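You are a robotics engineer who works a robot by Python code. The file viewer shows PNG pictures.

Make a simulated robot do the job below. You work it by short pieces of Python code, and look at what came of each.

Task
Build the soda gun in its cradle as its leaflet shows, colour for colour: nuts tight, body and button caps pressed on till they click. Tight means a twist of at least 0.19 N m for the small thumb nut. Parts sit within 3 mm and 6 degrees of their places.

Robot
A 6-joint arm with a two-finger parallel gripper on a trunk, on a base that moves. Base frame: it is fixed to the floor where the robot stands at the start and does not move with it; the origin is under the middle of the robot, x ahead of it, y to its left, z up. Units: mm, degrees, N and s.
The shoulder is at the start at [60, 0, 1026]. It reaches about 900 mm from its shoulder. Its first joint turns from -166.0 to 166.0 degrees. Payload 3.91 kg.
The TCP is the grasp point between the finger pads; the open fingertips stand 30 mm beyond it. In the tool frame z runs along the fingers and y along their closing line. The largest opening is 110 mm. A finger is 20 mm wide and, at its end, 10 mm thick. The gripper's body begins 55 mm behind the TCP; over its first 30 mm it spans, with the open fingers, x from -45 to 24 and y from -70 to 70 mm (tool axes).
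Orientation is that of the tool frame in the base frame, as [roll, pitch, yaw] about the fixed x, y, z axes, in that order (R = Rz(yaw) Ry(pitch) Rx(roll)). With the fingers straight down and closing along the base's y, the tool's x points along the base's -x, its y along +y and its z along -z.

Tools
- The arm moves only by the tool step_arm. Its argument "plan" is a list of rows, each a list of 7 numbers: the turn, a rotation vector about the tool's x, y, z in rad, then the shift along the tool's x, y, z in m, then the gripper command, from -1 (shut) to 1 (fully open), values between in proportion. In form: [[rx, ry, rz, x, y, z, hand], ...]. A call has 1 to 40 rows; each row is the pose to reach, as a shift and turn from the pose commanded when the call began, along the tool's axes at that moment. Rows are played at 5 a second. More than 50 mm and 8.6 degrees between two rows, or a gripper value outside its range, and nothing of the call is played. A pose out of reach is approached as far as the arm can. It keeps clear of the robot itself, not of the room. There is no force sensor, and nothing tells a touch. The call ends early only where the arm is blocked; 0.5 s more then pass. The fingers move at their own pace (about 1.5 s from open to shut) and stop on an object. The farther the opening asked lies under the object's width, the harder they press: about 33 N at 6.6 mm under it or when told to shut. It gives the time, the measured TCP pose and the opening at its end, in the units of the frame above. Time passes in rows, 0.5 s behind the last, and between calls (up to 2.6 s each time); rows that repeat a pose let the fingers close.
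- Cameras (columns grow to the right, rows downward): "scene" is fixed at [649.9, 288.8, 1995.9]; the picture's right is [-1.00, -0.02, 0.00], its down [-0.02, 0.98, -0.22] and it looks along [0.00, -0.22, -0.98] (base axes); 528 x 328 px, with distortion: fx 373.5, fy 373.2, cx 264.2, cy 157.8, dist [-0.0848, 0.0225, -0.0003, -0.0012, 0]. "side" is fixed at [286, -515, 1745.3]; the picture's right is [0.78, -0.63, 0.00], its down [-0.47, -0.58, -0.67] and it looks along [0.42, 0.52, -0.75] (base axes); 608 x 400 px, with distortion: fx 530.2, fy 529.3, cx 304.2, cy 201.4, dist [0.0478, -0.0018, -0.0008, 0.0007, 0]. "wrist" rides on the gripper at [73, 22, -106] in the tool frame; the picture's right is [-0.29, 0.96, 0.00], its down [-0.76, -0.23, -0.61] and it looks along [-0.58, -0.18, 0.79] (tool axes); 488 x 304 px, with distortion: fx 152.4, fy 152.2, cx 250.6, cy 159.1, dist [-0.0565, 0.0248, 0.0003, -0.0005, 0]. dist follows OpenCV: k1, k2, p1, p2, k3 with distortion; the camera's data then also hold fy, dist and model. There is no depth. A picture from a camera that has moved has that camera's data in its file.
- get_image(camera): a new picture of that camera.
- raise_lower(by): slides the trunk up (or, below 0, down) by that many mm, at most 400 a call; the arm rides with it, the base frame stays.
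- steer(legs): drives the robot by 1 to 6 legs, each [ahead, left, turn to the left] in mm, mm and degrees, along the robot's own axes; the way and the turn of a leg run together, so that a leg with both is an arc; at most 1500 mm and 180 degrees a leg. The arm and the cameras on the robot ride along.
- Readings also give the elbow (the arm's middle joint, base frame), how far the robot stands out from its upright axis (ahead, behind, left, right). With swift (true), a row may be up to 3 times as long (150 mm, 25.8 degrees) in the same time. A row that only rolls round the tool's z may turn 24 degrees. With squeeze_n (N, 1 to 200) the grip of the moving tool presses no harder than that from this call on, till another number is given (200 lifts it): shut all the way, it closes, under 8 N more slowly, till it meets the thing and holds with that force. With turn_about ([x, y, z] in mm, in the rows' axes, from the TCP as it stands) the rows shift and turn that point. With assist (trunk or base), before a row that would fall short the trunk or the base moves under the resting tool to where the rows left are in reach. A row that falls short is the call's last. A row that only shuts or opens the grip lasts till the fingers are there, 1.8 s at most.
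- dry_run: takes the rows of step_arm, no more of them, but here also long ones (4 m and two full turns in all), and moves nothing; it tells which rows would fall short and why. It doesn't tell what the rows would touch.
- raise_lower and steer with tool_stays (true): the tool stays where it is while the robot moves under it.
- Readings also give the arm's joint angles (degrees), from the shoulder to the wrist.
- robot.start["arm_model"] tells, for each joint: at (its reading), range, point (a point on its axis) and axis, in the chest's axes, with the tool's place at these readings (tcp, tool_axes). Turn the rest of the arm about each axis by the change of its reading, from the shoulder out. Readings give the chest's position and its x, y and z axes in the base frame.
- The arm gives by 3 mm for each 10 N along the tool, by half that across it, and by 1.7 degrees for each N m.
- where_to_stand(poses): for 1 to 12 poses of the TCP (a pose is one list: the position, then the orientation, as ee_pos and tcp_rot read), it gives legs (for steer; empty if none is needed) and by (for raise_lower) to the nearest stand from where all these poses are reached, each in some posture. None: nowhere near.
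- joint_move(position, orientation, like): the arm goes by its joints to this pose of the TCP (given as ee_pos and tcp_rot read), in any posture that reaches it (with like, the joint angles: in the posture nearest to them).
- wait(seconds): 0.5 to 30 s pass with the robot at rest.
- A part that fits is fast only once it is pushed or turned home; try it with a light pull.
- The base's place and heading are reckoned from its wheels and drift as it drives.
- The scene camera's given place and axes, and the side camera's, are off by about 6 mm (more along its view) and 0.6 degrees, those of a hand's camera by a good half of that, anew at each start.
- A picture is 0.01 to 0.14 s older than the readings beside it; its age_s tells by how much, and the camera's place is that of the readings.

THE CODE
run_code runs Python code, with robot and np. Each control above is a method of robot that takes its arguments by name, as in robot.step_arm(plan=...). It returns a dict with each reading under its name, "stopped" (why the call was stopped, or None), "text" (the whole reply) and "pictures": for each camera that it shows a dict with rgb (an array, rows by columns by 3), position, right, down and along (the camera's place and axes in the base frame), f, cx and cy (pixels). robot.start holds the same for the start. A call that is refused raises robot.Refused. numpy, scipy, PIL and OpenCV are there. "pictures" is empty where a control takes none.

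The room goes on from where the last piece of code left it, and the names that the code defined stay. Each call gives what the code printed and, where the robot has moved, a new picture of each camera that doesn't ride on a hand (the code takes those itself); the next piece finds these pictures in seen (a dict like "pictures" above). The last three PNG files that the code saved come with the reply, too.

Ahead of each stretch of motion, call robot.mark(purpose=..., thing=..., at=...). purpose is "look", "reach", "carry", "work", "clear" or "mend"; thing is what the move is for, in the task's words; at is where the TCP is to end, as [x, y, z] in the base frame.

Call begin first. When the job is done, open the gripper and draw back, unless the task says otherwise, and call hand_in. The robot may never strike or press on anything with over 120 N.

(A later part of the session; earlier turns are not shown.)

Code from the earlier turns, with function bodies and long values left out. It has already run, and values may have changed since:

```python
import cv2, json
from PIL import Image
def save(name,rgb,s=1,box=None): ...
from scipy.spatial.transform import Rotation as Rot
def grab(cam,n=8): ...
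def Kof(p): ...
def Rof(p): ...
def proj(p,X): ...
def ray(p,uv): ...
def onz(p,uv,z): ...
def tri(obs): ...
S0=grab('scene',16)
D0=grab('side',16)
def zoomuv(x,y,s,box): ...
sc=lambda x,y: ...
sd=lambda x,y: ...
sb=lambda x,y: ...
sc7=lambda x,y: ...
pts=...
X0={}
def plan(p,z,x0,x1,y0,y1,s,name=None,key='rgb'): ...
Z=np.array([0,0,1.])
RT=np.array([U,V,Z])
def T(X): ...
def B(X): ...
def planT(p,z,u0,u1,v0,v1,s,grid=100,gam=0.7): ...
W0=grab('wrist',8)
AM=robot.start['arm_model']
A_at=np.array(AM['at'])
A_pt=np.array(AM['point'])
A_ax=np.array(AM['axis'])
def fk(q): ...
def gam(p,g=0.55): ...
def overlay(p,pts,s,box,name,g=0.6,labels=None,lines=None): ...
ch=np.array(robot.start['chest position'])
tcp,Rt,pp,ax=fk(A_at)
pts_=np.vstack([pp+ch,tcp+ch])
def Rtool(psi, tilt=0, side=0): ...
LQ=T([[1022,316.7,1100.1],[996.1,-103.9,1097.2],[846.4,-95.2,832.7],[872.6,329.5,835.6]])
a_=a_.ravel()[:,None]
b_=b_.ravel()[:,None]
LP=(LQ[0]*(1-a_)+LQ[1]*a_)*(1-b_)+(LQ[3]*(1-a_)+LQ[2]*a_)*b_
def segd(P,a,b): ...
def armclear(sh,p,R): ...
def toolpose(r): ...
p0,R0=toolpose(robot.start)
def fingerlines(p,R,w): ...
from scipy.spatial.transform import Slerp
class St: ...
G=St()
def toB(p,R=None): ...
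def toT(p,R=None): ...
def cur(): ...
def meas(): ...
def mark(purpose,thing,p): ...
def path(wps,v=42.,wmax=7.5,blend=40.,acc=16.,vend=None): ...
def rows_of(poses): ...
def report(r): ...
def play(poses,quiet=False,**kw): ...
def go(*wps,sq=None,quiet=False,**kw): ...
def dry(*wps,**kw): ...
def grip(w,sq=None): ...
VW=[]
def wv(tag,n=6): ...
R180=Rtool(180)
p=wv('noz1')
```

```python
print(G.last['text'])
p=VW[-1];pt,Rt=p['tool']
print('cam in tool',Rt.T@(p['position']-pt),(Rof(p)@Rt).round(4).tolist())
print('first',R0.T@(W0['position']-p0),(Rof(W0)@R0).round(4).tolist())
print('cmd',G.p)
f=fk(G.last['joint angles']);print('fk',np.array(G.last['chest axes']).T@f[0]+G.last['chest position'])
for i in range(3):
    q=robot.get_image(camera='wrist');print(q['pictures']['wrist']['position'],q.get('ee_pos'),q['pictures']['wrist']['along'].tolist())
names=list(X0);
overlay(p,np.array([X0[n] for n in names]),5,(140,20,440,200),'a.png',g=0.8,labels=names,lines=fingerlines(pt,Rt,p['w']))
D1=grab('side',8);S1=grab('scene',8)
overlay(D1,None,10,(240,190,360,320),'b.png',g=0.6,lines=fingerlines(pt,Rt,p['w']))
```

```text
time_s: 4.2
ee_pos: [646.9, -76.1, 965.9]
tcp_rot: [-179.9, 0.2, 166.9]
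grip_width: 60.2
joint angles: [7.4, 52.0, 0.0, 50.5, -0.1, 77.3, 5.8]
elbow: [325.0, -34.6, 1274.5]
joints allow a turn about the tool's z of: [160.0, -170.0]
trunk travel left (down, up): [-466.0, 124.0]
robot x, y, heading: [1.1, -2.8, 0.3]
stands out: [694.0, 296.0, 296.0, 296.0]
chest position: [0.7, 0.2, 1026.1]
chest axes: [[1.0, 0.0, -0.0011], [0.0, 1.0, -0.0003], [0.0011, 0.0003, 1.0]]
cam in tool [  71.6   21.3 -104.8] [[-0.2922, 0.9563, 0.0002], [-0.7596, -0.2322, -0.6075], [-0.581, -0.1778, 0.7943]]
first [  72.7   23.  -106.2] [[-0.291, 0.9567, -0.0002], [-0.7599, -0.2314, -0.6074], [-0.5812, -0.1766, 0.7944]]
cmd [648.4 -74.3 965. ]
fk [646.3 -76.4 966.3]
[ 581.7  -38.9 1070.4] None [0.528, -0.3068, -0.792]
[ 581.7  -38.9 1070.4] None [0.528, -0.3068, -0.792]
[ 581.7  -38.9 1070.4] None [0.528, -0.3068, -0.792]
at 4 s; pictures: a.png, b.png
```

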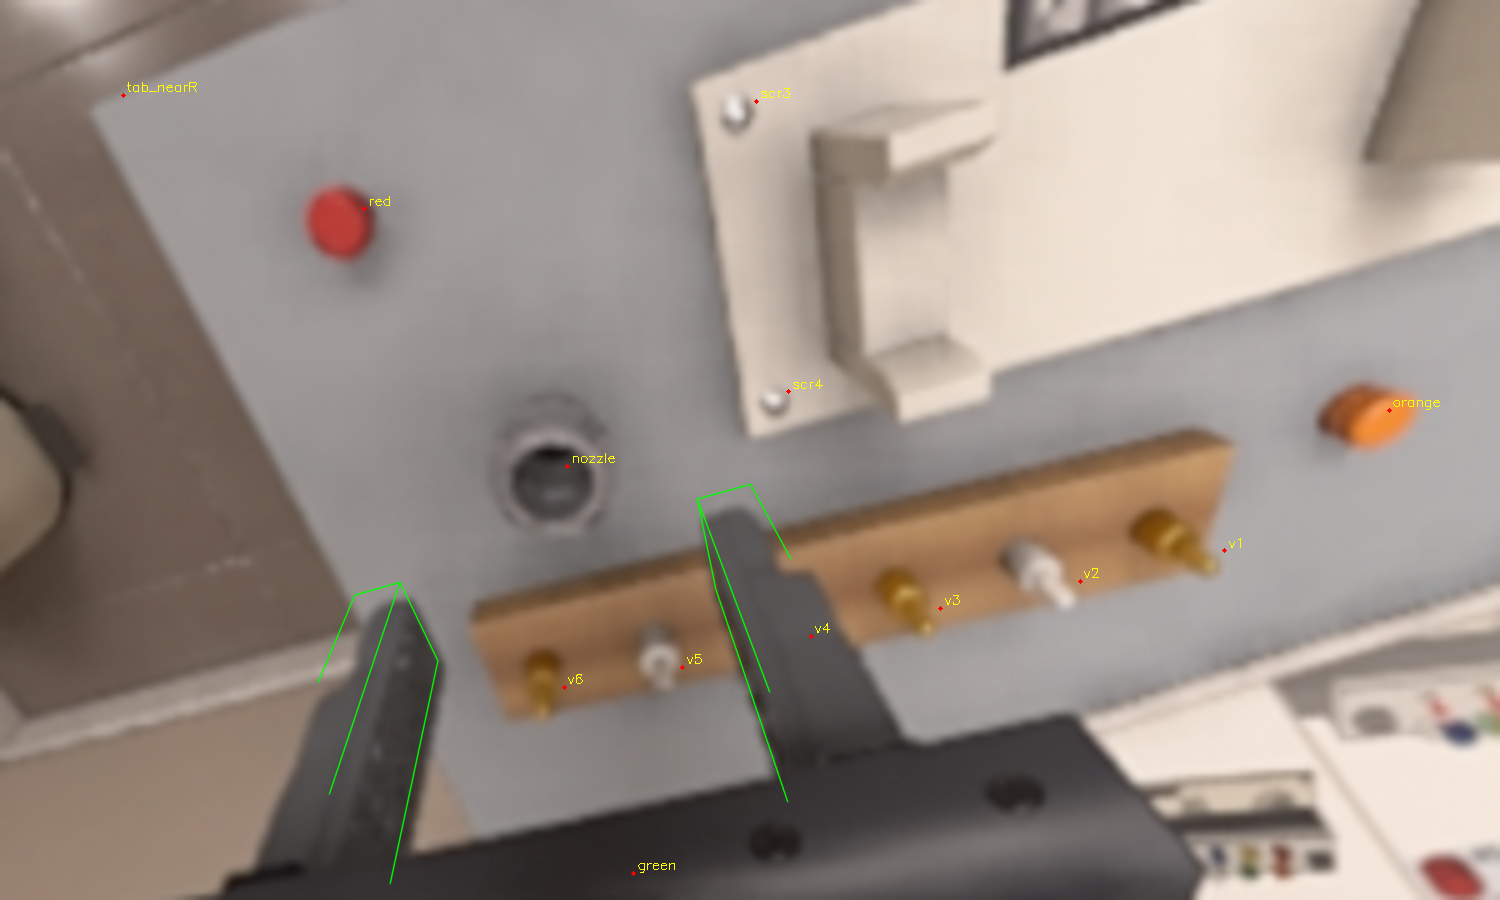

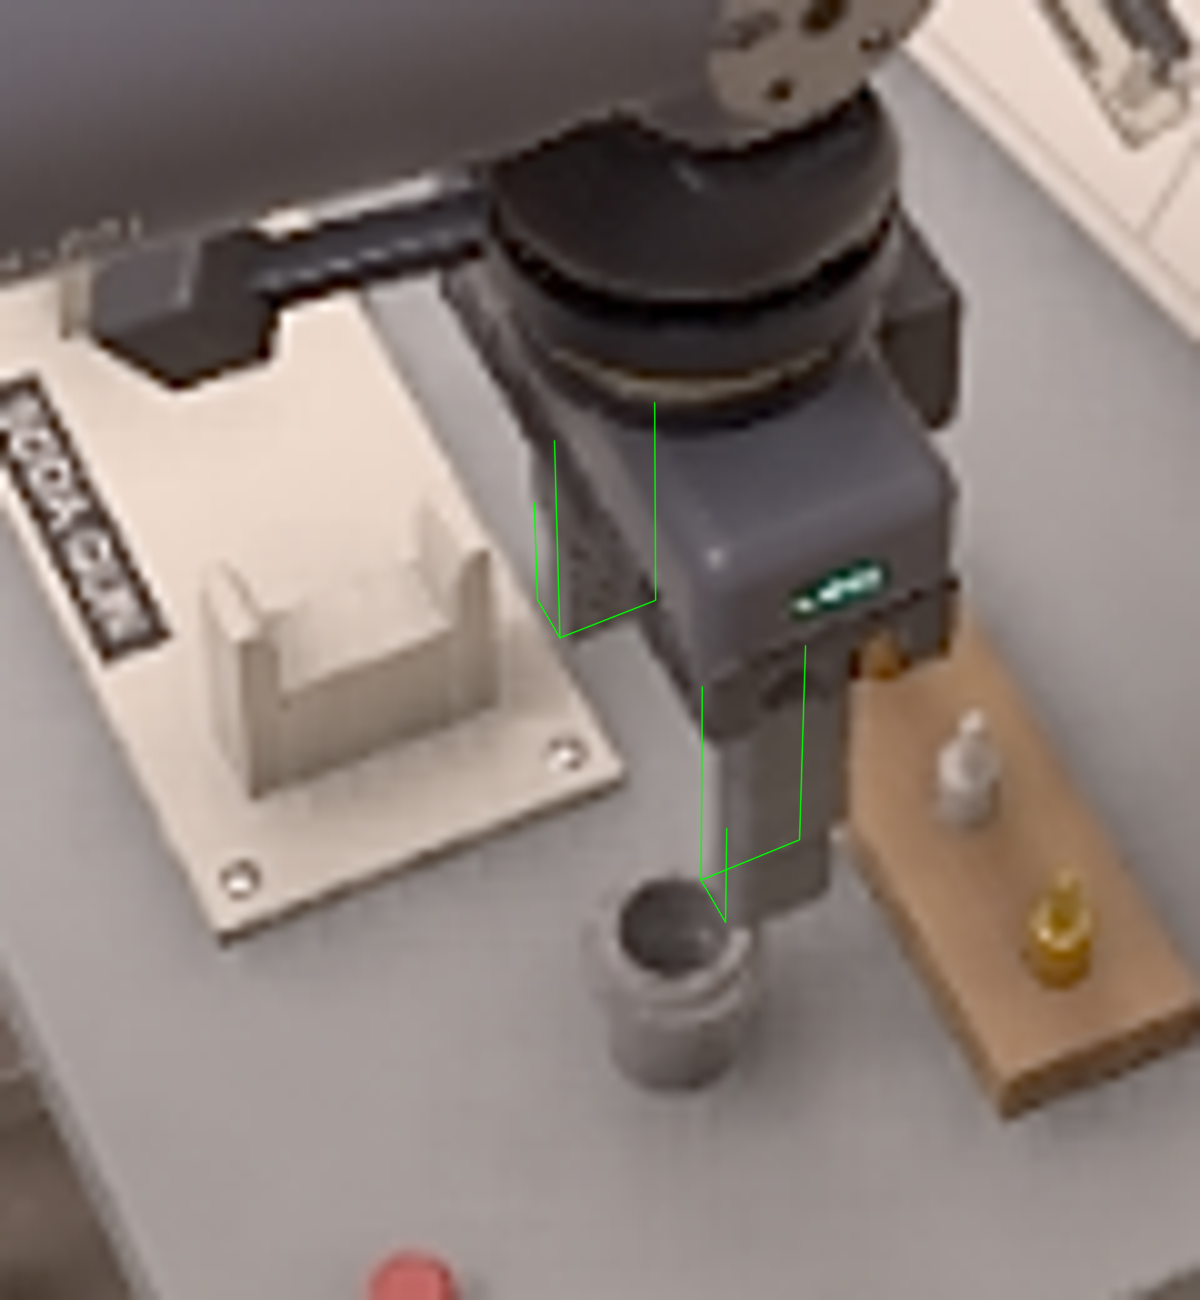

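```python
def zoom(p,c,half,s,g=0.7,stretch=True):
    x0=int(round(c[0]))-half[0];y0=int(round(c[1]))-half[1]
    M=np.array([[1/s,0,x0-0.5+0.5/s],[0,1/s,y0-0.5+0.5/s]])
    im=cv2.warpAffine(p['f64'].astype(np.float32),M,(int(2*half[0]*s),int(2*half[1]*s)),flags=cv2.INTER_CUBIC|cv2.WARP_INVERSE_MAP)
    im=(np.clip(im,0,255)/255)**g
    if stretch:
        lo,hi=np.percentile(im,0.2),np.percentile(im,99.8);im=(im-lo)/(hi-lo+1e-6)
    return np.ascontiguousarray(np.clip(im*255,0,255).astype(np.uint8)),(x0,y0)
def tile(ims,name,cols=3):
    h=max(i.shape[0] for i in ims);w=max(i.shape[1] for i in ims);rows=(len(ims)+cols-1)//cols
    out=np.zeros((rows*h,cols*w,3),np.uint8)
    for k,i in enumerate(ims): out[k//cols*h:k//cols*h+i.shape[0],k%cols*w:k%cols*w+i.shape[1]]=i
    Image.fromarray(out).save(name)
ims=[]
for p_,c in[(VW[1],(250,112)),(D0,(307,287)),(S0,(266,126)),(D0,(239,190)),(S0,(250,223)),(D0,(478,191))]:
    im,o=zoom(p_,c,(18,18),13);ims.append(im);print(o)
tile(ims,'a.png')
im,o=zoom(VW[1],(370,60),(118,60),6,g=1.2);Image.fromarray(im).save('b.png');print(o)
im,o=zoom(VW[1],(440,190),(48,70),8,g=1.2);Image.fromarray(im[::-1,::-1]).save('c.png');print(o)
```

```text
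(232, 94)
(289, 269)
(248, 108)
(221, 172)
(232, 205)
(460, 173)
(252, 0)
(392, 120)
at 4 s; pictures: a.png, b.png, c.png
```

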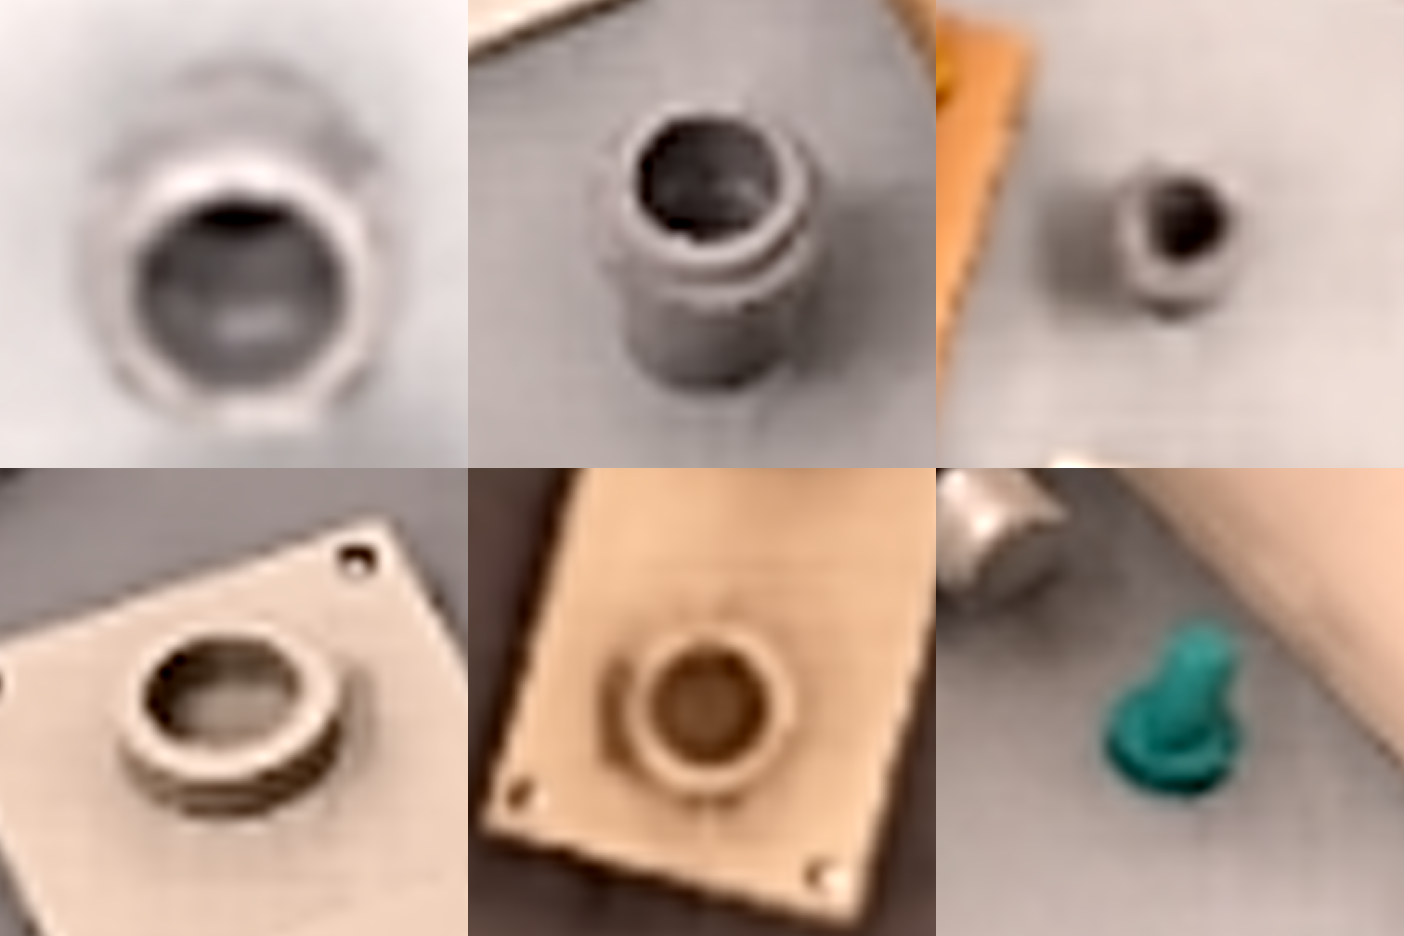

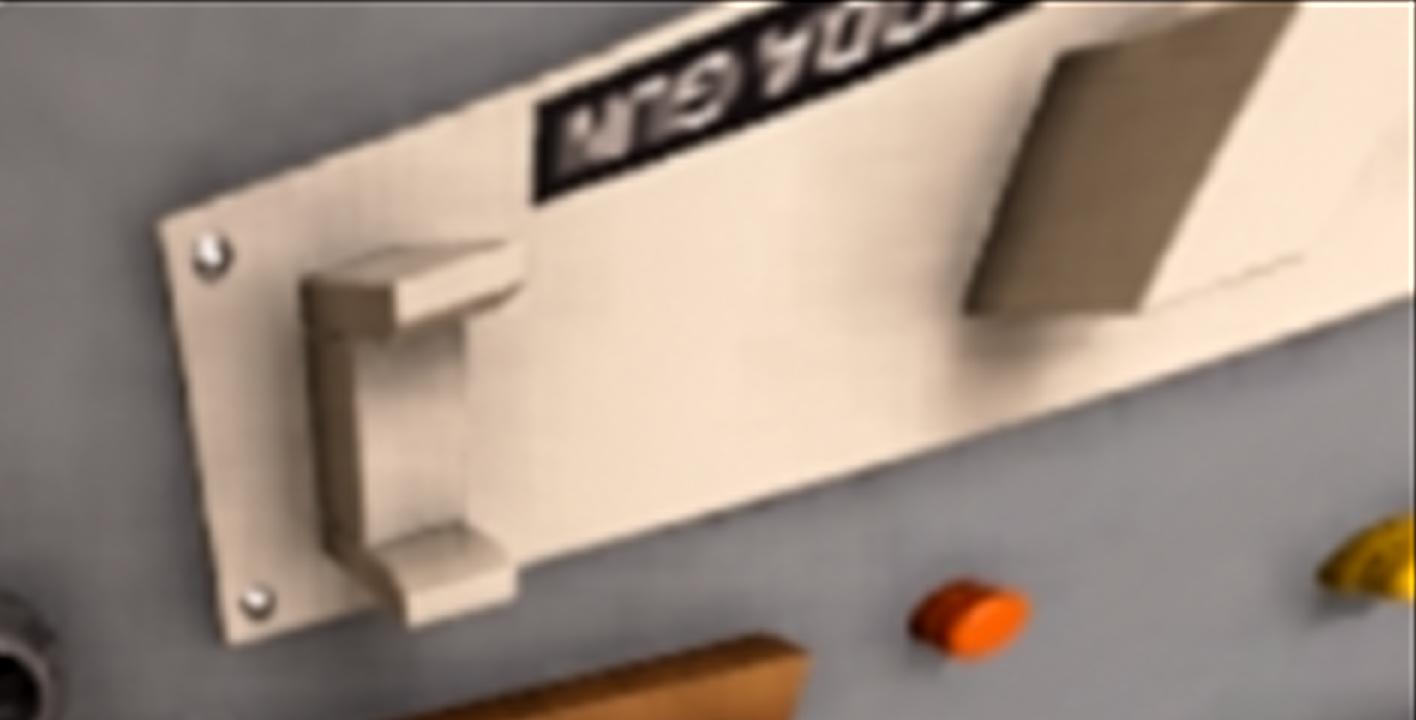

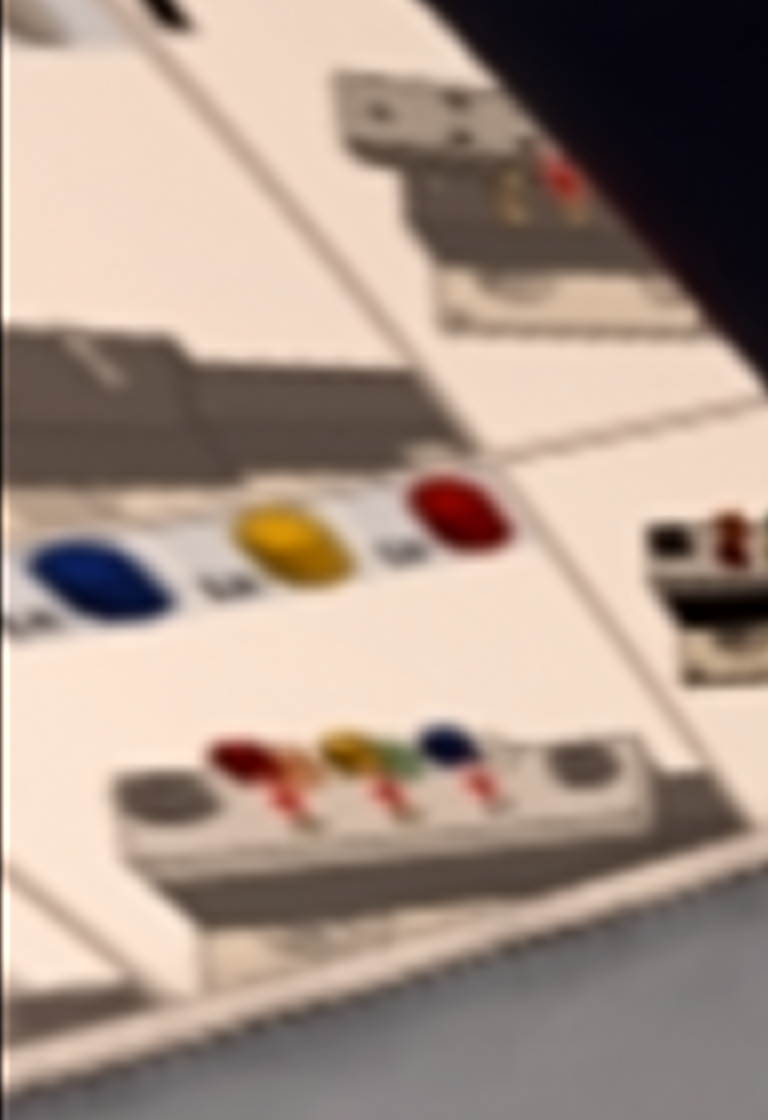

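```python
from scipy.ndimage import map_coordinates, spline_filter, gaussian_filter1d
class TD(dict):
    seen=None
    def __getitem__(s,k):
        if s.seen is not None: s.seen.add(k)
        return dict.__getitem__(s,k)
PAR=TD();PRI={}
def par(n,v,s=None,reset=False):
    if reset or n not in PAR: PAR[n]=float(v)
    PRI[n]=(float(v),s if s else 1e3)
def rv(a):
    return cv2.Rodrigues(np.radians(np.array(a,float)))[0]
def g3(P,n): return np.array([P[n+'x'],P[n+'y'],P[n+'z']])
def par3(n,v,s,reset=False):
    for k,a in zip('xyz',v): par(n+k,a,s,reset)
HE_t=np.array([72.6,22.1,-105.6]);HE_R=Rot.from_matrix(np.array([[-0.2916,0.9565,0],[-0.7598,-0.2318,-0.6074],[-0.5811,-0.1772,0.7943]])).as_matrix()
par3('het',[0,0,0],3.);par3('her',[0,0,0],.4)
def newstand(s,c,sig=(25,1.5),init=(0,0,0)):
    SC[s]=np.array(c,float)
    for k,a,g in zip(('u','v','a'),init,(sig[0],sig[0],sig[1])): par(f's{s}{k}',a,g,True)
    par(f's{s}z',0,0.01 if s==0 else 0.7,True)
SC={};newstand(0,[620,280,0])
def standT(P,s):
    Ra=rv([0,0,P[f's{s}a']]);c=SC[s]
    return Ra@RT, c-Ra@c+np.array([P[f's{s}u'],P[f's{s}v'],P[f's{s}z']])   # base -> table
def prep(p,name):
    p['name']=name;p['obs']={}
    p['spl']=[spline_filter(p['f64'][...,k],3) for k in range(3)]
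    if 'tool' in p:
        pt,Rt=p['tool'];Rc=Rof(p).T@HE_R
        Rm=Rot.from_matrix(np.array([Rt,Rc])).mean().as_matrix()
        p['tm']=((pt+p['position']-Rm@HE_t)/2,Rm)
        par3(name+'t',[0,0,0],.55);par3(name+'r',[0,0,0],.1)
    else:
        p['cam']=name[0];par3(name[0]+'t',[0,0,0],7.);par3(name[0]+'r',[0,0,0],.6)
    VIEWS[name]=p;return p
VIEWS={}
def toolof(p,P=PAR):
    A,b=standT(P,p['stand']);n=p['name']
    return A@p['tm'][0]+b+g3(P,n+'t'),rv(g3(P,n+'r'))@A@p['tm'][1]
def camof(p,P=PAR):
    if 'tm' in p:
        t,R=toolof(p,P);C=t+R@(HE_t+g3(P,'het'));Rc=rv(g3(P,'her'))@HE_R@R.T
    else:
        n=p['cam'];C=T(p['position'])+g3(P,n+'t');Rc=rv(g3(P,n+'r'))@Rot.from_matrix(Rof(p)).as_matrix()@RT.T;t=R=None
    return dict(position=C,right=Rc[0],down=Rc[1],along=Rc[2],f=p['f'],fy=p['fy'],cx=p['cx'],cy=p['cy'],dist=p['dist'],t=t,R=R,f64=p['f64'],w=p.get('w'))
BODYPOLY=np.array([[100,304],[135,236],[153,200],[356,159],[383,190],[384,205],[460,275],[462,304]],np.int32)
def vismask(p):
    m=np.ones(p['f64'].shape[:2],np.uint8)
    if 'tm' in p:
        cv2.fillPoly(m,[BODYPOLY],0);c=camof(p)
        for s in(-1,1):
            for z0,z1,tk in((8,30,10),(-55,12,18)):
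                q=proj(c,np.array([[x,s*(p['w']/2+y),z] for x in(-10,10) for y in(0,tk) for z in(z0,z1)])@c['R'].T+c['t'])
                cv2.fillConvexPoly(m,cv2.convexHull(np.round(q).astype(np.int32)),0)
        m=cv2.erode(m,np.ones((5,5),np.uint8))
    m[:3]=0;m[-3:]=0;m[:,:3]=0;m[:,-3:]=0
    return m
def measure(p,key,fn,t,rng=2.,pol=0,thr=5.,sig=.35,mask=True,hide=(),col=None,keep=None):
    """fn(P,c,t)->points; pol=+1: brighter on the normal's side"""
    c=camof(p);t=np.array(t,float);X=fn(PAR,c,t);cc=(X-c['position'])@Rof(c).T
    ok=(cc[:,2]>10)&(np.hypot(cc[:,0],cc[:,1])<2.2*cc[:,2])
    q=proj(c,X);d=proj(c,fn(PAR,c,t+1e-3))-q;d/=np.linalg.norm(d,axis=1,keepdims=True)+1e-12;n=np.c_[-d[:,1],d[:,0]]
    H,W=p['f64'].shape[:2];ok&=(q[:,0]>3)&(q[:,0]<W-4)&(q[:,1]>3)&(q[:,1]<H-4)
    if keep is not None: ok&=keep(q,X)
    if mask:
        if 'mask' not in p: p['mask']=vismask(p)
        m=p['mask']
        if hide:
            m=m.copy()
            for h in hide:
                cc=(h-c['position'])@Rof(c).T
                if cc[:,2].min()<5 or (np.hypot(cc[:,0],cc[:,1])/cc[:,2]).max()>2.6: continue
                mm=np.zeros_like(m);cv2.fillConvexPoly(mm,cv2.convexHull(np.round(proj(c,h)).astype(np.int32)),1);m[cv2.dilate(mm,np.ones((3,3),np.uint8))>0]=0
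        qi=np.clip(np.nan_to_num(np.round(q)),0,[W-1,H-1]).astype(int);ok&=m[qi[:,1],qi[:,0]]>0
    p['obs'].pop(key,None)
    if ok.sum()==0: return 0
    t,q,n,d=t[ok],q[ok],n[ok],d[ok];s=np.arange(-rng-1,rng+1.01,.125)
    prof=0
    for a in(-.6,0,.6):
        pp=q[:,None]+n[:,None]*s[None,:,None]+d[:,None]*a
        prof=prof+np.stack([map_coordinates(S_,[pp[...,1],pp[...,0]],order=3,prefilter=False,mode='nearest') for S_ in p['spl']],-1)/3
    if col is not None: prof=(prof@np.array(col,float))[...,None]
    gr=gaussian_filter1d(prof,3,axis=1,order=1,mode='nearest')*8
    g=np.sqrt((gr**2).mean(-1)) if pol==0 else pol*gr.mean(-1)
    inner=np.where(abs(s)<=rng)[0];k=inner[g[:,inner].argmax(1)];i=np.arange(len(k))
    a,b,cq=g[i,k-1],g[i,k],g[i,k+1];good=(b>thr)&(b>=a)&(b>=cq)
    off=s[k]+.125*.5*(a-cq)/(a-2*b+cq-1e-9)
    if good.sum(): p['obs'][key]=dict(fn=fn,t=t[good],uv=(q+n*off[:,None])[good],n=n[good],sig=sig*max(1,np.sqrt(good.sum()/10)),s0=sig)
    return int(good.sum())
def pobs(p,key,fn,uv,sig=.5):
    p['obs'][key]=dict(fn=lambda P,c,t,fn=fn:np.array([fn(P,c)]*2,float),t=np.zeros(2),uv=np.array([uv,uv],float),n=np.eye(2),sig=sig,s0=max(sig,1.))
def vres(p,P,keys):
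    c=camof(p,P);O=[p['obs'][k] for k in keys]
    X=np.vstack([o['fn'](P,c,o['t']) for o in O])
    return ((proj(c,X)-np.vstack([o['uv'] for o in O]))*np.vstack([o['n'] for o in O])).sum(1)
COV={}
def solve(views=None,free=None,it=5,show=True):
    views=[VIEWS[v] if isinstance(v,str) else v for v in(views or VIEWS.values())];views=[p for p in views if p['obs']]
    deps={}
    for p in views:
        PAR.seen=set();vres(p,PAR,list(p['obs']));deps[p['name']]=[k for k in PAR.seen if free is None or free(k)];PAR.seen=None
    names=sorted(set(sum(deps.values(),[])));ix={n:i for i,n in enumerate(names)}
    for _ in range(it):
        Hs=np.diag([1/PRI[n][1]**2 for n in names]);g=np.array([(PAR[n]-PRI[n][0])/PRI[n][1]**2 for n in names])
        for p in views:
            keys=list(p['obs']);r=vres(p,PAR,keys);dp=deps[p['name']]
            if not dp: continue
            sg=np.concatenate([[p['obs'][k]['sig']]*len(p['obs'][k]['t']) for k in keys]);s0=np.concatenate([[p['obs'][k]['s0']]*len(p['obs'][k]['t']) for k in keys])
            J=np.zeros((len(r),len(dp)))
            for j,n in enumerate(dp):
                v=PAR[n];PAR[n]=v+1e-3;J[:,j]=(vres(p,PAR,keys)-r)/1e-3;PAR[n]=v
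            w=1/sg**2/(1+(r/(1.5*s0))**2);I=[ix[n] for n in dp]
            Hs[np.ix_(I,I)]+=J.T@(J*w[:,None]);g[I]+=J.T@(w*r)
        dx=-np.linalg.solve(Hs,g)
        for n,a in zip(names,dx): PAR[n]=PAR[n]+a
        if abs(dx).max()<.01: break
    C=np.linalg.inv(Hs);COV.update({n:np.sqrt(C[i,i]) for n,i in ix.items()})
    if show: print(' '.join(f"{p['name']}:{np.median(abs(vres(p,PAR,list(p['obs'])))):.2f}/{sum(len(o['t']) for o in p['obs'].values())}" for p in views))
def show(*pre):
    print(' '.join(f"{n}={PAR[n]:.2f}({COV.get(n,0):.2f})" for n in PAR if any(n.startswith(a) for a in pre)))
def draw(p,box=None,s=3,g=.8,lines=(),obs=True,stretch=True,pts=()):
    H,W=p['f64'].shape[:2];box=box or(W//2,H//2,W//2,H//2);c=camof(p)
    if len(box)==3: q=proj(c,box[0])[0];box=(q[0],q[1],box[1],box[2])
    im,o=zoom(p,box[:2],box[2:],s,g,stretch);f=lambda q:(q+.5-np.array(o))*s-.5
    if obs:
        for ob in p['obs'].values():
            for a,b in zip(f(ob['uv']),f(proj(c,ob['fn'](PAR,c,ob['t'])))):
                cv2.circle(im,tuple(np.round(a*16).astype(int).tolist()),20,(255,0,0),-1,cv2.LINE_AA,4);cv2.circle(im,tuple(np.round(b*16).astype(int).tolist()),14,(0,255,0),-1,cv2.LINE_AA,4)
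    for L in lines:
        q=f(proj(c,L))
        if abs(q).max()<2e4: cv2.polylines(im,[np.round(q*16).astype(np.int32)],False,(0,255,255),1,cv2.LINE_AA,4)
    for X in pts:
        q=f(proj(c,X))[0];cv2.drawMarker(im,(int(round(q[0])),int(round(q[1]))),(255,0,255),0,9,1)
    cv2.putText(im,f"{p['name']} {o} x{s}",(4,14),0,.45,(255,255,0),1)
    return im
def sv(im,n='a.png'): Image.fromarray(im).save(n)
def line(a,b): return lambda P,c,t:np.array(a(P),float)[None]*(1-t[:,None])+np.array(b(P),float)[None]*t[:,None]
def circ(ctr,r): return lambda P,c,t:np.array(ctr(P),float)+r(P)*np.c_[np.cos(t),np.sin(t),0*t]
def ring_(x,r,n=48): t=np.linspace(0,2*np.pi,n);return np.array(x,float)+r*np.c_[np.cos(t),np.sin(t),0*t]
def boxpts(u0,u1,v0,v1,z0,z1): return np.array([[a,b,c] for a in(u0,u1) for b in(v0,v1) for c in(z0,z1)],float)
prep(S0,'S0');prep(D0,'D0');prep(VW[1],'w1');prep(VW[0],'w0')
par('zt',827);par('cu',621,.01);par('rv',389,.01)
for n,v in dict(c_hw=44,c_v0=138,c_v1=427,c_tb=6,t_u0=535,t_v0=-9,t_u1=1161,t_v1=571).items(): par(n,v)
par('t_a',0,.3)
ptsW={'tab_nearR':(94,111),'red':(340,223),'scr3':(736,112),'scr4':(775,400),'nozzle':(552,482),'orange':(1378,417),'v1':(1211,567),'v2':(1067,601),'v3':(927,625),'v6':(543,711),'v5':(664,680)}
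for n,(a,b) in pts.items():
    if n in('diff','hose'): continue
    par3('L'+n,T(X0[n]),None)
    fn=lambda P,c,n=n:g3(P,'L'+n)
    if n.startswith('tab'): fn=lambda P,c,n=n:[P['L'+n+'x'],P['L'+n+'y'],P['zt']]
    if n.startswith('scr'): fn=lambda P,c,n=n:[P['L'+n+'x'],P['L'+n+'y'],P['zt']+P['c_tb']+1.5]
    if n in('red','green','blue','white','yellow','orange'): par('cap_h',14);fn=lambda P,c,n=n:[P['L'+n+'x'],P['L'+n+'y'],P['zt']+P['cap_h']]
    if n=='ring': fn=lambda P,c:[P['cu'],P['rv'],P['Lringz']]
    pobs(S0,'L'+n,fn,a,.6);pobs(D0,'L'+n,fn,b,.6)
    if n in ptsW: pobs(VW[1],'L'+n,fn,zoomuv(*ptsW[n],5,(140,20)),.6)
par('s0a',0,.01)
solve(it=15);par('s0a',0,1.5)
show('zt','c','s0','he','St','Sr','Dt','Dr','Lnoz','Lring','Lscr','Ltab','Lv')
```

```text
S0:0.16/56 D0:0.09/56 w1:0.09/22
hetx=0.01(2.98) hety=0.08(2.98) hetz=0.61(2.88) herx=0.03(0.38) hery=0.08(0.31) herz=0.02(0.28) s0u=-0.70(3.79) s0v=5.75(3.95) s0a=-0.00(0.01) s0z=-0.00(0.01) Stx=1.64(5.32) Sty=0.63(5.74) Stz=5.04(5.05) Srx=0.01(0.28) Sry=-0.14(0.28) Srz=0.12(0.29) Dtx=-0.16(4.93) Dty=4.10(5.20) Dtz=-1.74(5.20) Drx=-0.04(0.23) Dry=-0.08(0.22) Drz=0.28(0.27) zt=830.10(3.96) cu=621.00(0.01) c_hw=44.00(0.00) c_v0=138.00(0.00) c_v1=427.00(0.00) c_tb=8.42(1.96) Ltab_nearLx=534.68(1.94) Ltab_nearLy=572.40(2.70) Ltab_nearLz=831.30(0.00) Ltab_nearRx=536.04(2.24) Ltab_nearRy=-8.70(2.81) Ltab_nearRz=823.28(0.00) Ltab_farRx=1159.83(4.50) Ltab_farRy=-8.08(3.99) Ltab_farRz=822.67(0.00) cap_h=12.84(1.65) Lnozzlex=648.50(2.05) Lnozzley=79.04(2.39) Lnozzlez=872.81(4.14) Lringx=621.38(0.00) Lringy=388.96(0.00) Lringz=850.15(4.61) Lscr1x=657.03(1.70) Lscr1y=420.05(2.28) Lscr1z=838.14(0.00) Lscr2x=583.02(1.64) Lscr2y=419.13(2.26) Lscr2z=838.56(0.00) Lscr3x=583.38(1.74) Lscr3y=145.69(2.17) Lscr3z=834.28(0.00) Lscr4x=655.73(1.86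) Lscr4y=145.76(2.19) Lscr4z=836.23(0.00) Lv1x=725.08(1.90) Lv1y=256.63(2.26) Lv1z=876.18(4.10) Lv2x=723.13(1.99) Lv2y=215.19(2.24) Lv2z=878.56(4.13) Lv3x=723.16(2.07) Lv3y=176.17(2.24) Lv3z=874.81(4.16) Lv4x=722.56(2.16) Lv4y=136.74(2.54) Lv4z=873.93(4.53) Lv5x=720.81(2.22) Lv5y=95.08(2.40) Lv5z=875.84(4.09) Lv6x=720.87(2.29) Lv6y=54.59(2.55) Lv6z=875.63(4.01)
at 4 s; pictures: none, as the robot has not moved
```

```python
par('f_x',10,.6);par('f_t',10,.8);par('f_z',30,.7);par('f_g',0,.5)
def tl(a,b):
    return lambda P,c,t:(np.array(a(P,c['w']/2),float)[None]*(1-t[:,None])+np.array(b(P,c['w']/2),float)[None]*t[:,None])@c['R'].T+c['t']
def fingers(p,rng=4.,thr=3):
    c=camof(p);h=p['w']/2;n={}
    for s in(-1,1):
        yi=lambda P,h,s=s:s*(h+P['f_g']);yo=lambda P,h,s=s:s*(h+P['f_g']+P['f_t'])
        seen_in=(s<0 or h>27)
        E={}
        if seen_in:
            E['in']=(tl(lambda P,h,yi=yi:[-P['f_x'],yi(P,h),-12],lambda P,h,yi=yi:[-P['f_x'],yi(P,h),25]),10)
        if s<0 or h>45: E['tipx']=(tl(lambda P,h,yi=yi:[-6,yi(P,h),P['f_z']],lambda P,h,yi=yi:[6,yi(P,h),P['f_z']]),4)
        E['tipy']=(tl(lambda P,h,s=s:[P['f_x'],s*(h+3.5),P['f_z']],lambda P,h,s=s:[P['f_x'],s*(h+6.5),P['f_z']]),3)
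        E['out']=(tl(lambda P,h,yo=yo:[P['f_x'],yo(P,h),15],lambda P,h,yo=yo:[P['f_x'],yo(P,h),25]),4)
        for k,(fn,N) in E.items(): n[k+str(s)]=measure(p,'F'+k+str(s),fn,np.linspace(0,1,N),rng=rng,thr=thr,mask=False,sig=.4)
    return n
zb=lambda P:P['zt']+P['c_tb']
for n,v in dict(lb_u0=580,lb_u1=594,lb_v0=205,lb_v1=285,mb_v0=293,mb_v1=313,mb_hw=20,mb_z=867,fk_v0=158,fk_v1=178,fk_hi=21,fk_ho=29,fk_z0=867,fk_z1=884,r_i=14.5,r_o=20,r_z=849).items(): par(n,v)
def occl():
    P=PAR;cu=621
    return [boxpts(cu-P['mb_hw'],cu+P['mb_hw'],P['mb_v0'],P['mb_v1'],zb(P),P['mb_z']),boxpts(cu-P['fk_ho'],cu+P['fk_ho'],P['fk_v0'],P['fk_v1'],zb(P),P['fk_z1']),np.vstack([ring_([cu,389,z],P['r_o'],16) for z in(zb(P),P['r_z'])])]
def tabp(P,u,v): a=np.radians(P['t_a']);return [u-a*(v-280),v+a*(u-620),P['zt']]
def cradle(p,rng=2.,hide=(),ring=True,table=True,blocks=True):
    hide=list(hide);H=occl()+hide;c=camof(p)['position'];n={}
    cn=lambda s,v:(lambda P:[P['cu']+s*P['c_hw'],P[v],zb(P)])
    t=np.linspace(.03,.97,40);t2=np.linspace(.1,.9,12)
    for k,a,b,tt in[('near',cn(-1,'c_v0'),cn(-1,'c_v1'),t),('left',cn(-1,'c_v1'),cn(1,'c_v1'),t2),('far',cn(1,'c_v1'),cn(1,'c_v0'),t),('right',cn(1,'c_v0'),cn(-1,'c_v0'),t2)]:
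        n[k]=measure(p,'c'+k,line(a,b),tt,rng,pol=1,hide=H)
    lb=lambda u,v:(lambda P:[P[u],P[v],zb(P)])
    for k,a,b,N in[('l1',lb('lb_u1','lb_v1'),lb('lb_u1','lb_v0'),12),('l2',lb('lb_u1','lb_v0'),lb('lb_u0','lb_v0'),3),('l3',lb('lb_u0','lb_v1'),lb('lb_u1','lb_v1'),3)]:
        n[k]=measure(p,'c'+k,line(a,b),np.linspace(.05,.95,N) if N>3 else [.3,.5,.7],rng,pol=-1,thr=12,hide=H,sig=.35 if 'tm' in p else .6)
    if table:
        n['tf']=measure(p,'tf',line(lambda P:tabp(P,P['t_u0'],0),lambda P:tabp(P,P['t_u0'],560)),np.linspace(0,1,50),rng,pol=1,hide=H)
        n['tr']=measure(p,'tr',line(lambda P:tabp(P,1150,P['t_v0']),lambda P:tabp(P,540,P['t_v0'])),np.linspace(0,1,50),rng,pol=1,hide=hide)
    if ring:
        n['ri']=measure(p,'ri',circ(lambda P:[P['cu'],P['rv'],P['r_z']],lambda P:P['r_i']),np.linspace(0,6.283,24,endpoint=False),rng,pol=1,thr=4,hide=H[:2]+hide)
    return n
w1=VW[1];w0=VW[0]
print(fingers(w0),fingers(w1))
for p_ in(S0,D0,w1): print(cradle(p_,3.))
solve(it=8)
print(fingers(w0,2),fingers(w1,2))
for p_ in(S0,D0,w1): print(cradle(p_,1.5))
solve(it=8)
show('zt','c','s0','he','f_','lb','t_','r_','Lnoz')
sv(draw(w1,(310,100,170,100),4.5));sv(draw(D0,(280,235,110,125),5),'b.png');sv(draw(w0,(260,155,110,45),6),'c.png')
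```

```text
{'in-1': 10, 'tipx-1': 4, 'tipy-1': 3, 'out-1': 0, 'in1': 7, 'tipx1': 3, 'tipy1': 1, 'out1': 1} {'in-1': 10, 'tipx-1': 4, 'tipy-1': 3, 'out-1': 1, 'in1': 10, 'tipy1': 3, 'out1': 4}
{'near': 40, 'left': 12, 'far': 40, 'right': 12, 'l1': 12, 'l2': 3, 'l3': 3, 'tf': 50, 'tr': 36, 'ri': 23}
{'near': 40, 'left': 11, 'far': 36, 'right': 12, 'l1': 12, 'l2': 3, 'l3': 3, 'tf': 50, 'tr': 50, 'ri': 24}
{'near': 14, 'left': 0, 'far': 27, 'right': 12, 'l1': 12, 'l2': 0, 'l3': 0, 'tf': 7, 'tr': 12, 'ri': 0}
S0:0.09/287 D0:0.09/297 w1:0.09/141 w0:0.19/29
{'in-1': 10, 'tipx-1': 4, 'tipy-1': 3, 'out-1': 4, 'in1': 5, 'tipx1': 4, 'tipy1': 2, 'out1': 1} {'in-1': 10, 'tipx-1': 4, 'tipy-1': 3, 'out-1': 4, 'in1': 10, 'tipy1': 3, 'out1': 4}
{'near': 40, 'left': 12, 'far': 40, 'right': 12, 'l1': 12, 'l2': 0, 'l3': 0, 'tf': 50, 'tr': 36, 'ri': 24}
{'near': 40, 'left': 12, 'far': 39, 'right': 12, 'l1': 12, 'l2': 0, 'l3': 0, 'tf': 40, 'tr': 50, 'ri': 24}
{'near': 13, 'left': 0, 'far': 26, 'right': 12, 'l1': 12, 'l2': 0, 'l3': 0, 'tf': 7, 'tr': 12, 'ri': 0}
S0:0.08/282 D0:0.07/285 w1:0.09/142 w0:0.09/33
hetx=4.06(0.63) hety=-0.37(0.52) hetz=-2.71(0.99) herx=0.04(0.26) hery=0.15(0.18) herz=-0.35(0.11) s0u=3.33(1.12) s0v=6.96(1.64) s0a=0.22(0.19) s0z=-0.00(0.01) zt=834.99(1.82) cu=621.00(0.01) c_hw=45.02(0.26) c_v0=138.10(1.35) c_v1=429.02(0.57) c_tb=8.37(0.73) t_u0=536.10(0.49) t_v0=-7.52(2.08) t_u1=1161.00(0.00) t_v1=571.00(0.00) t_a=0.04(0.07) cap_h=12.47(1.13) Lnozzlex=649.12(0.92) Lnozzley=80.34(1.76) Lnozzlez=877.39(2.56) f_x=9.43(0.14) f_t=9.37(0.21) f_z=30.22(0.68) f_g=0.16(0.19) lb_u0=284.02(481.09) lb_u1=595.19(0.38) lb_v0=241.89(14.45) lb_v1=308.45(12.20) r_i=13.94(0.24) r_o=20.00(0.00) r_z=856.03(1.96)
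at 4 s; pictures: a.png, b.png, c.png
```

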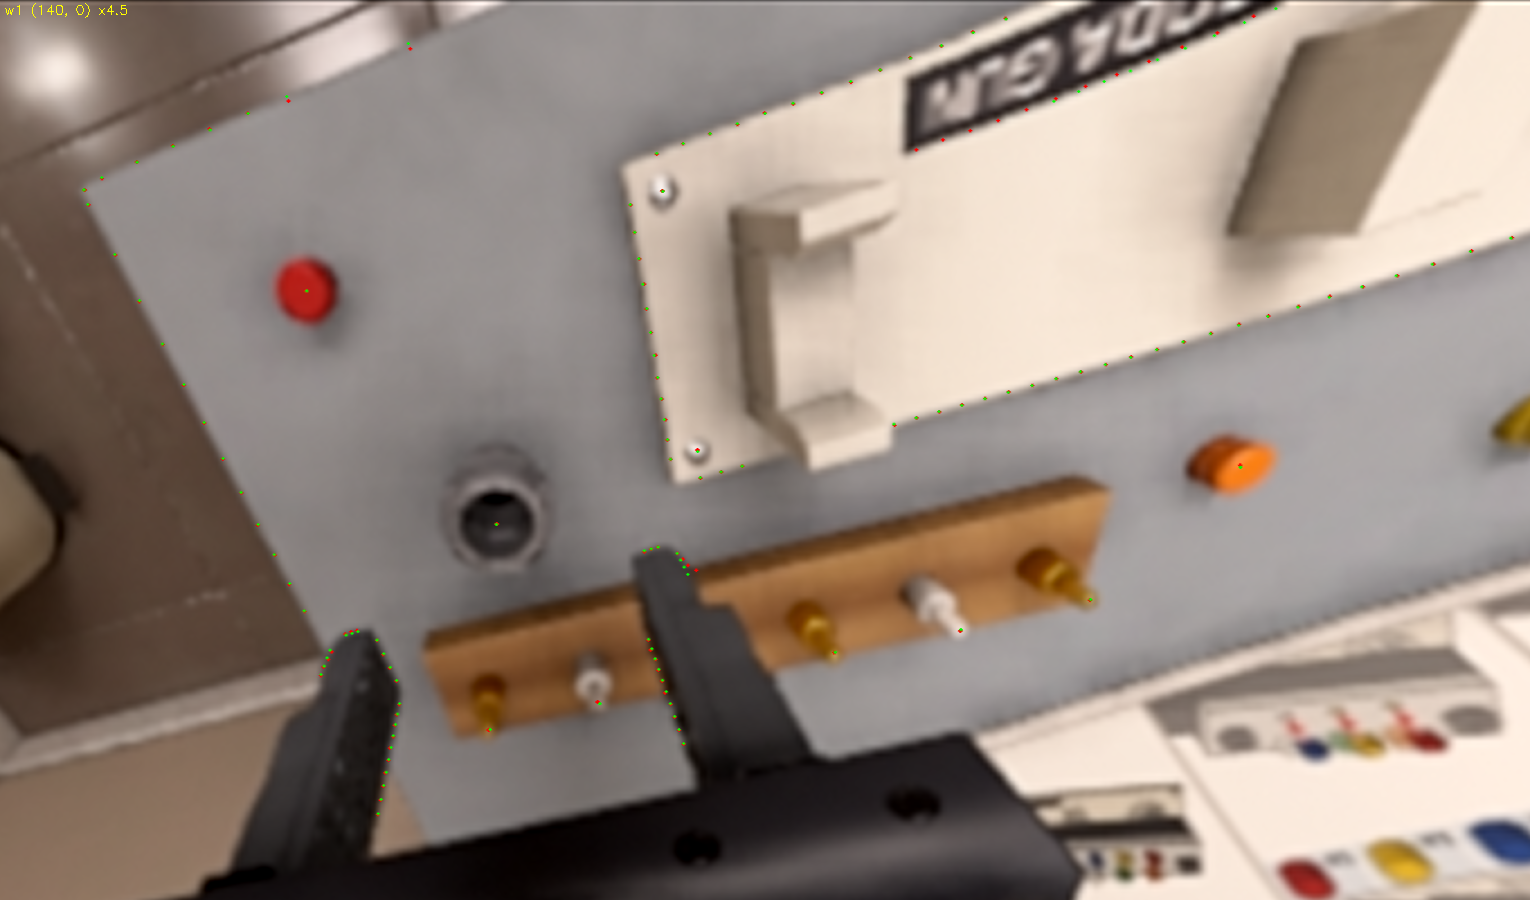

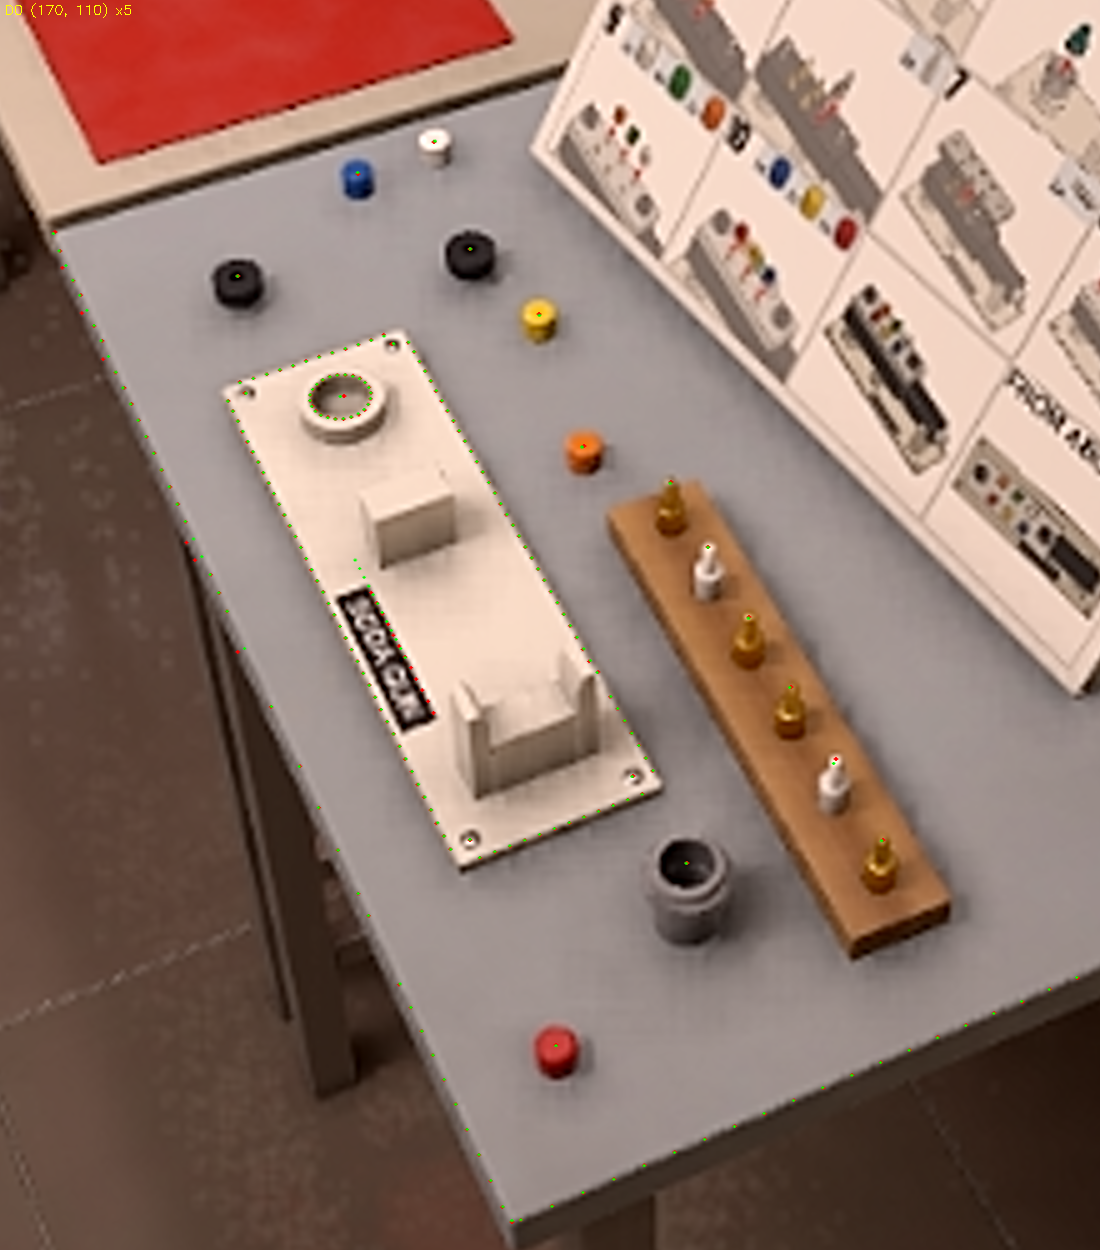

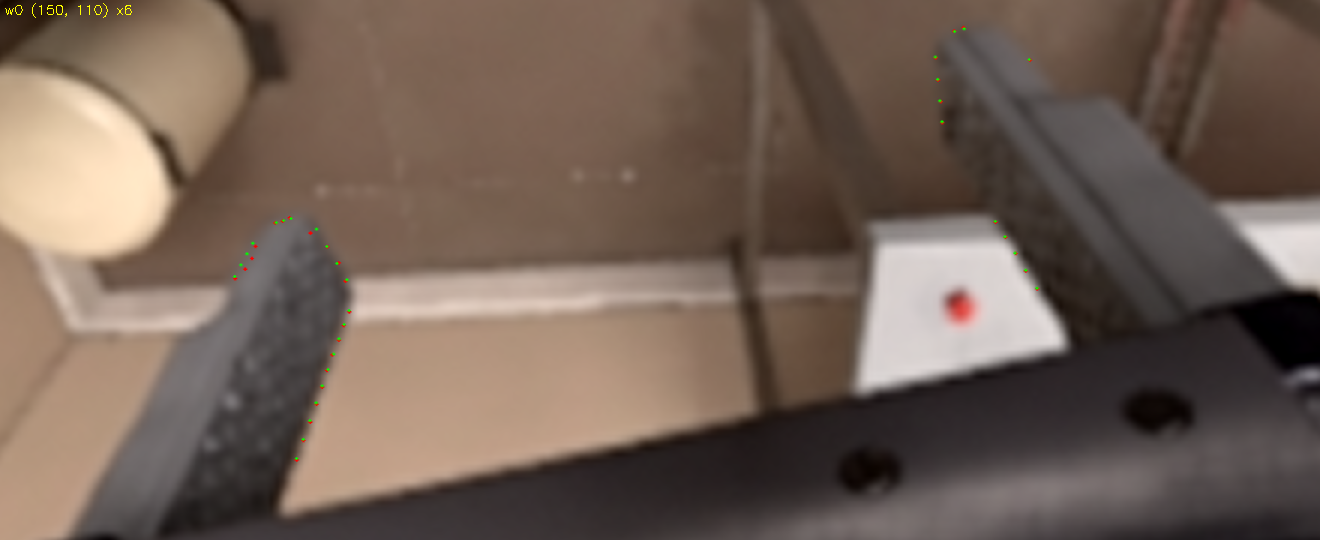

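```python
par('lb_u0',581,.01,True);par('lb_v0',206,None,True);par('lb_v1',286,None,True)
for n,v in dict(mb_z=875,fk_z0=875,fk_z1=892).items(): par(n,v,None,True)
for p_ in(S0,D0,w1): cradle(p_,2.)
solve()
def sync(p=None):
    A,b=standT(PAR,G.stand);G.A=A.T;G.b=-A.T@b
    if p is not None:
        t,R=toolof(p);d=t-toT(p['cmd'][0]);G.b=G.b-G.A@d
        print('true-cmd',d.round(2).tolist(),'rot',np.degrees(Rot.from_matrix(R@toT(*p['cmd'])[1].T).as_rotvec()).round(2).tolist())
def look(tag,n=6):
    p=wv(tag,n);return prep(p,'w%d'%p['id'])
sync(w1);show('lb','zt','Lnoz')
go(([PAR['Lnozzlex'],PAR['Lnozzley'],917],R180,48))
w2=look('noz2')
print(fingers(w2,2),cradle(w2,3))
par('n_ri',10.5);par('n_h',42)
nzc=lambda P:[P['Lnozzlex'],P['Lnozzley'],P['Lnozzlez']]
for p_ in(S0,D0,w1,w2): print(measure(p_,'nzi',circ(nzc,lambda P:P['n_ri']),np.linspace(0,6.283,24,endpoint=False),2.5,pol=-1))
solve();cradle(w2,1.5);solve()
show('zt','c_','s0','he','f_','Lnoz','n_','w2')
sv(draw(w2,(310,100,170,100),4.5))
```

```text
S0:0.09/288 D0:0.08/295 w1:0.10/143 w0:0.09/33
true-cmd [-0.55, -2.54, 0.46] rot [-0.08, -0.2, 0.28]
zt=835.01(1.82) Lnozzlex=649.10(0.91) Lnozzley=80.33(1.76) Lnozzlez=877.44(2.56) lb_u0=581.00(0.01) lb_u1=594.90(0.21) lb_v0=208.45(1.24) lb_v1=288.38(1.00)
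t 5.9 meas [648.3  79.6 915.9] err [-0.8 -0.8 -1.1] rot [-0.2, 0.1, -0.11] w 47.7 q [7, 55, 0, 54, 0, 71, 6] 
{'in-1': 10, 'tipx-1': 4, 'tipy-1': 3, 'out-1': 4, 'tipy1': 3, 'out1': 4} {'near': 9, 'left': 0, 'far': 19, 'right': 12, 'l1': 8, 'l2': 3, 'l3': 0, 'tf': 7, 'tr': 12, 'ri': 0}
4
20
3
0
S0:0.09/292 D0:0.08/315 w1:0.12/146 w0:0.11/33 w2:0.10/98
S0:0.09/292 D0:0.08/315 w1:0.11/146 w0:0.12/33 w2:0.10/98
hetx=4.80(0.53) hety=0.05(0.45) hetz=-3.57(0.94) herx=0.14(0.20) hery=0.21(0.16) herz=-0.35(0.10) s0u=3.45(0.89) s0v=6.52(1.50) s0a=0.24(0.16) s0z=-0.00(0.01) zt=835.09(1.57) c_hw=45.02(0.25) c_v0=137.78(1.28) c_v1=429.05(0.56) c_tb=8.73(0.67) Lnozzlex=649.70(0.45) Lnozzley=80.41(1.57) Lnozzlez=876.17(1.55) f_x=9.45(0.13) f_t=9.67(0.17) f_z=30.31(0.68) f_g=0.55(0.17) w2tx=-0.16(0.42) w2ty=-0.07(0.41) w2tz=0.40(0.44) w2rx=-0.01(0.09) w2ry=0.01(0.09) w2rz=0.03(0.08) n_ri=14.65(0.25) n_h=42.00(0.00)
at 6 s; pictures: scene, side, a.png
```

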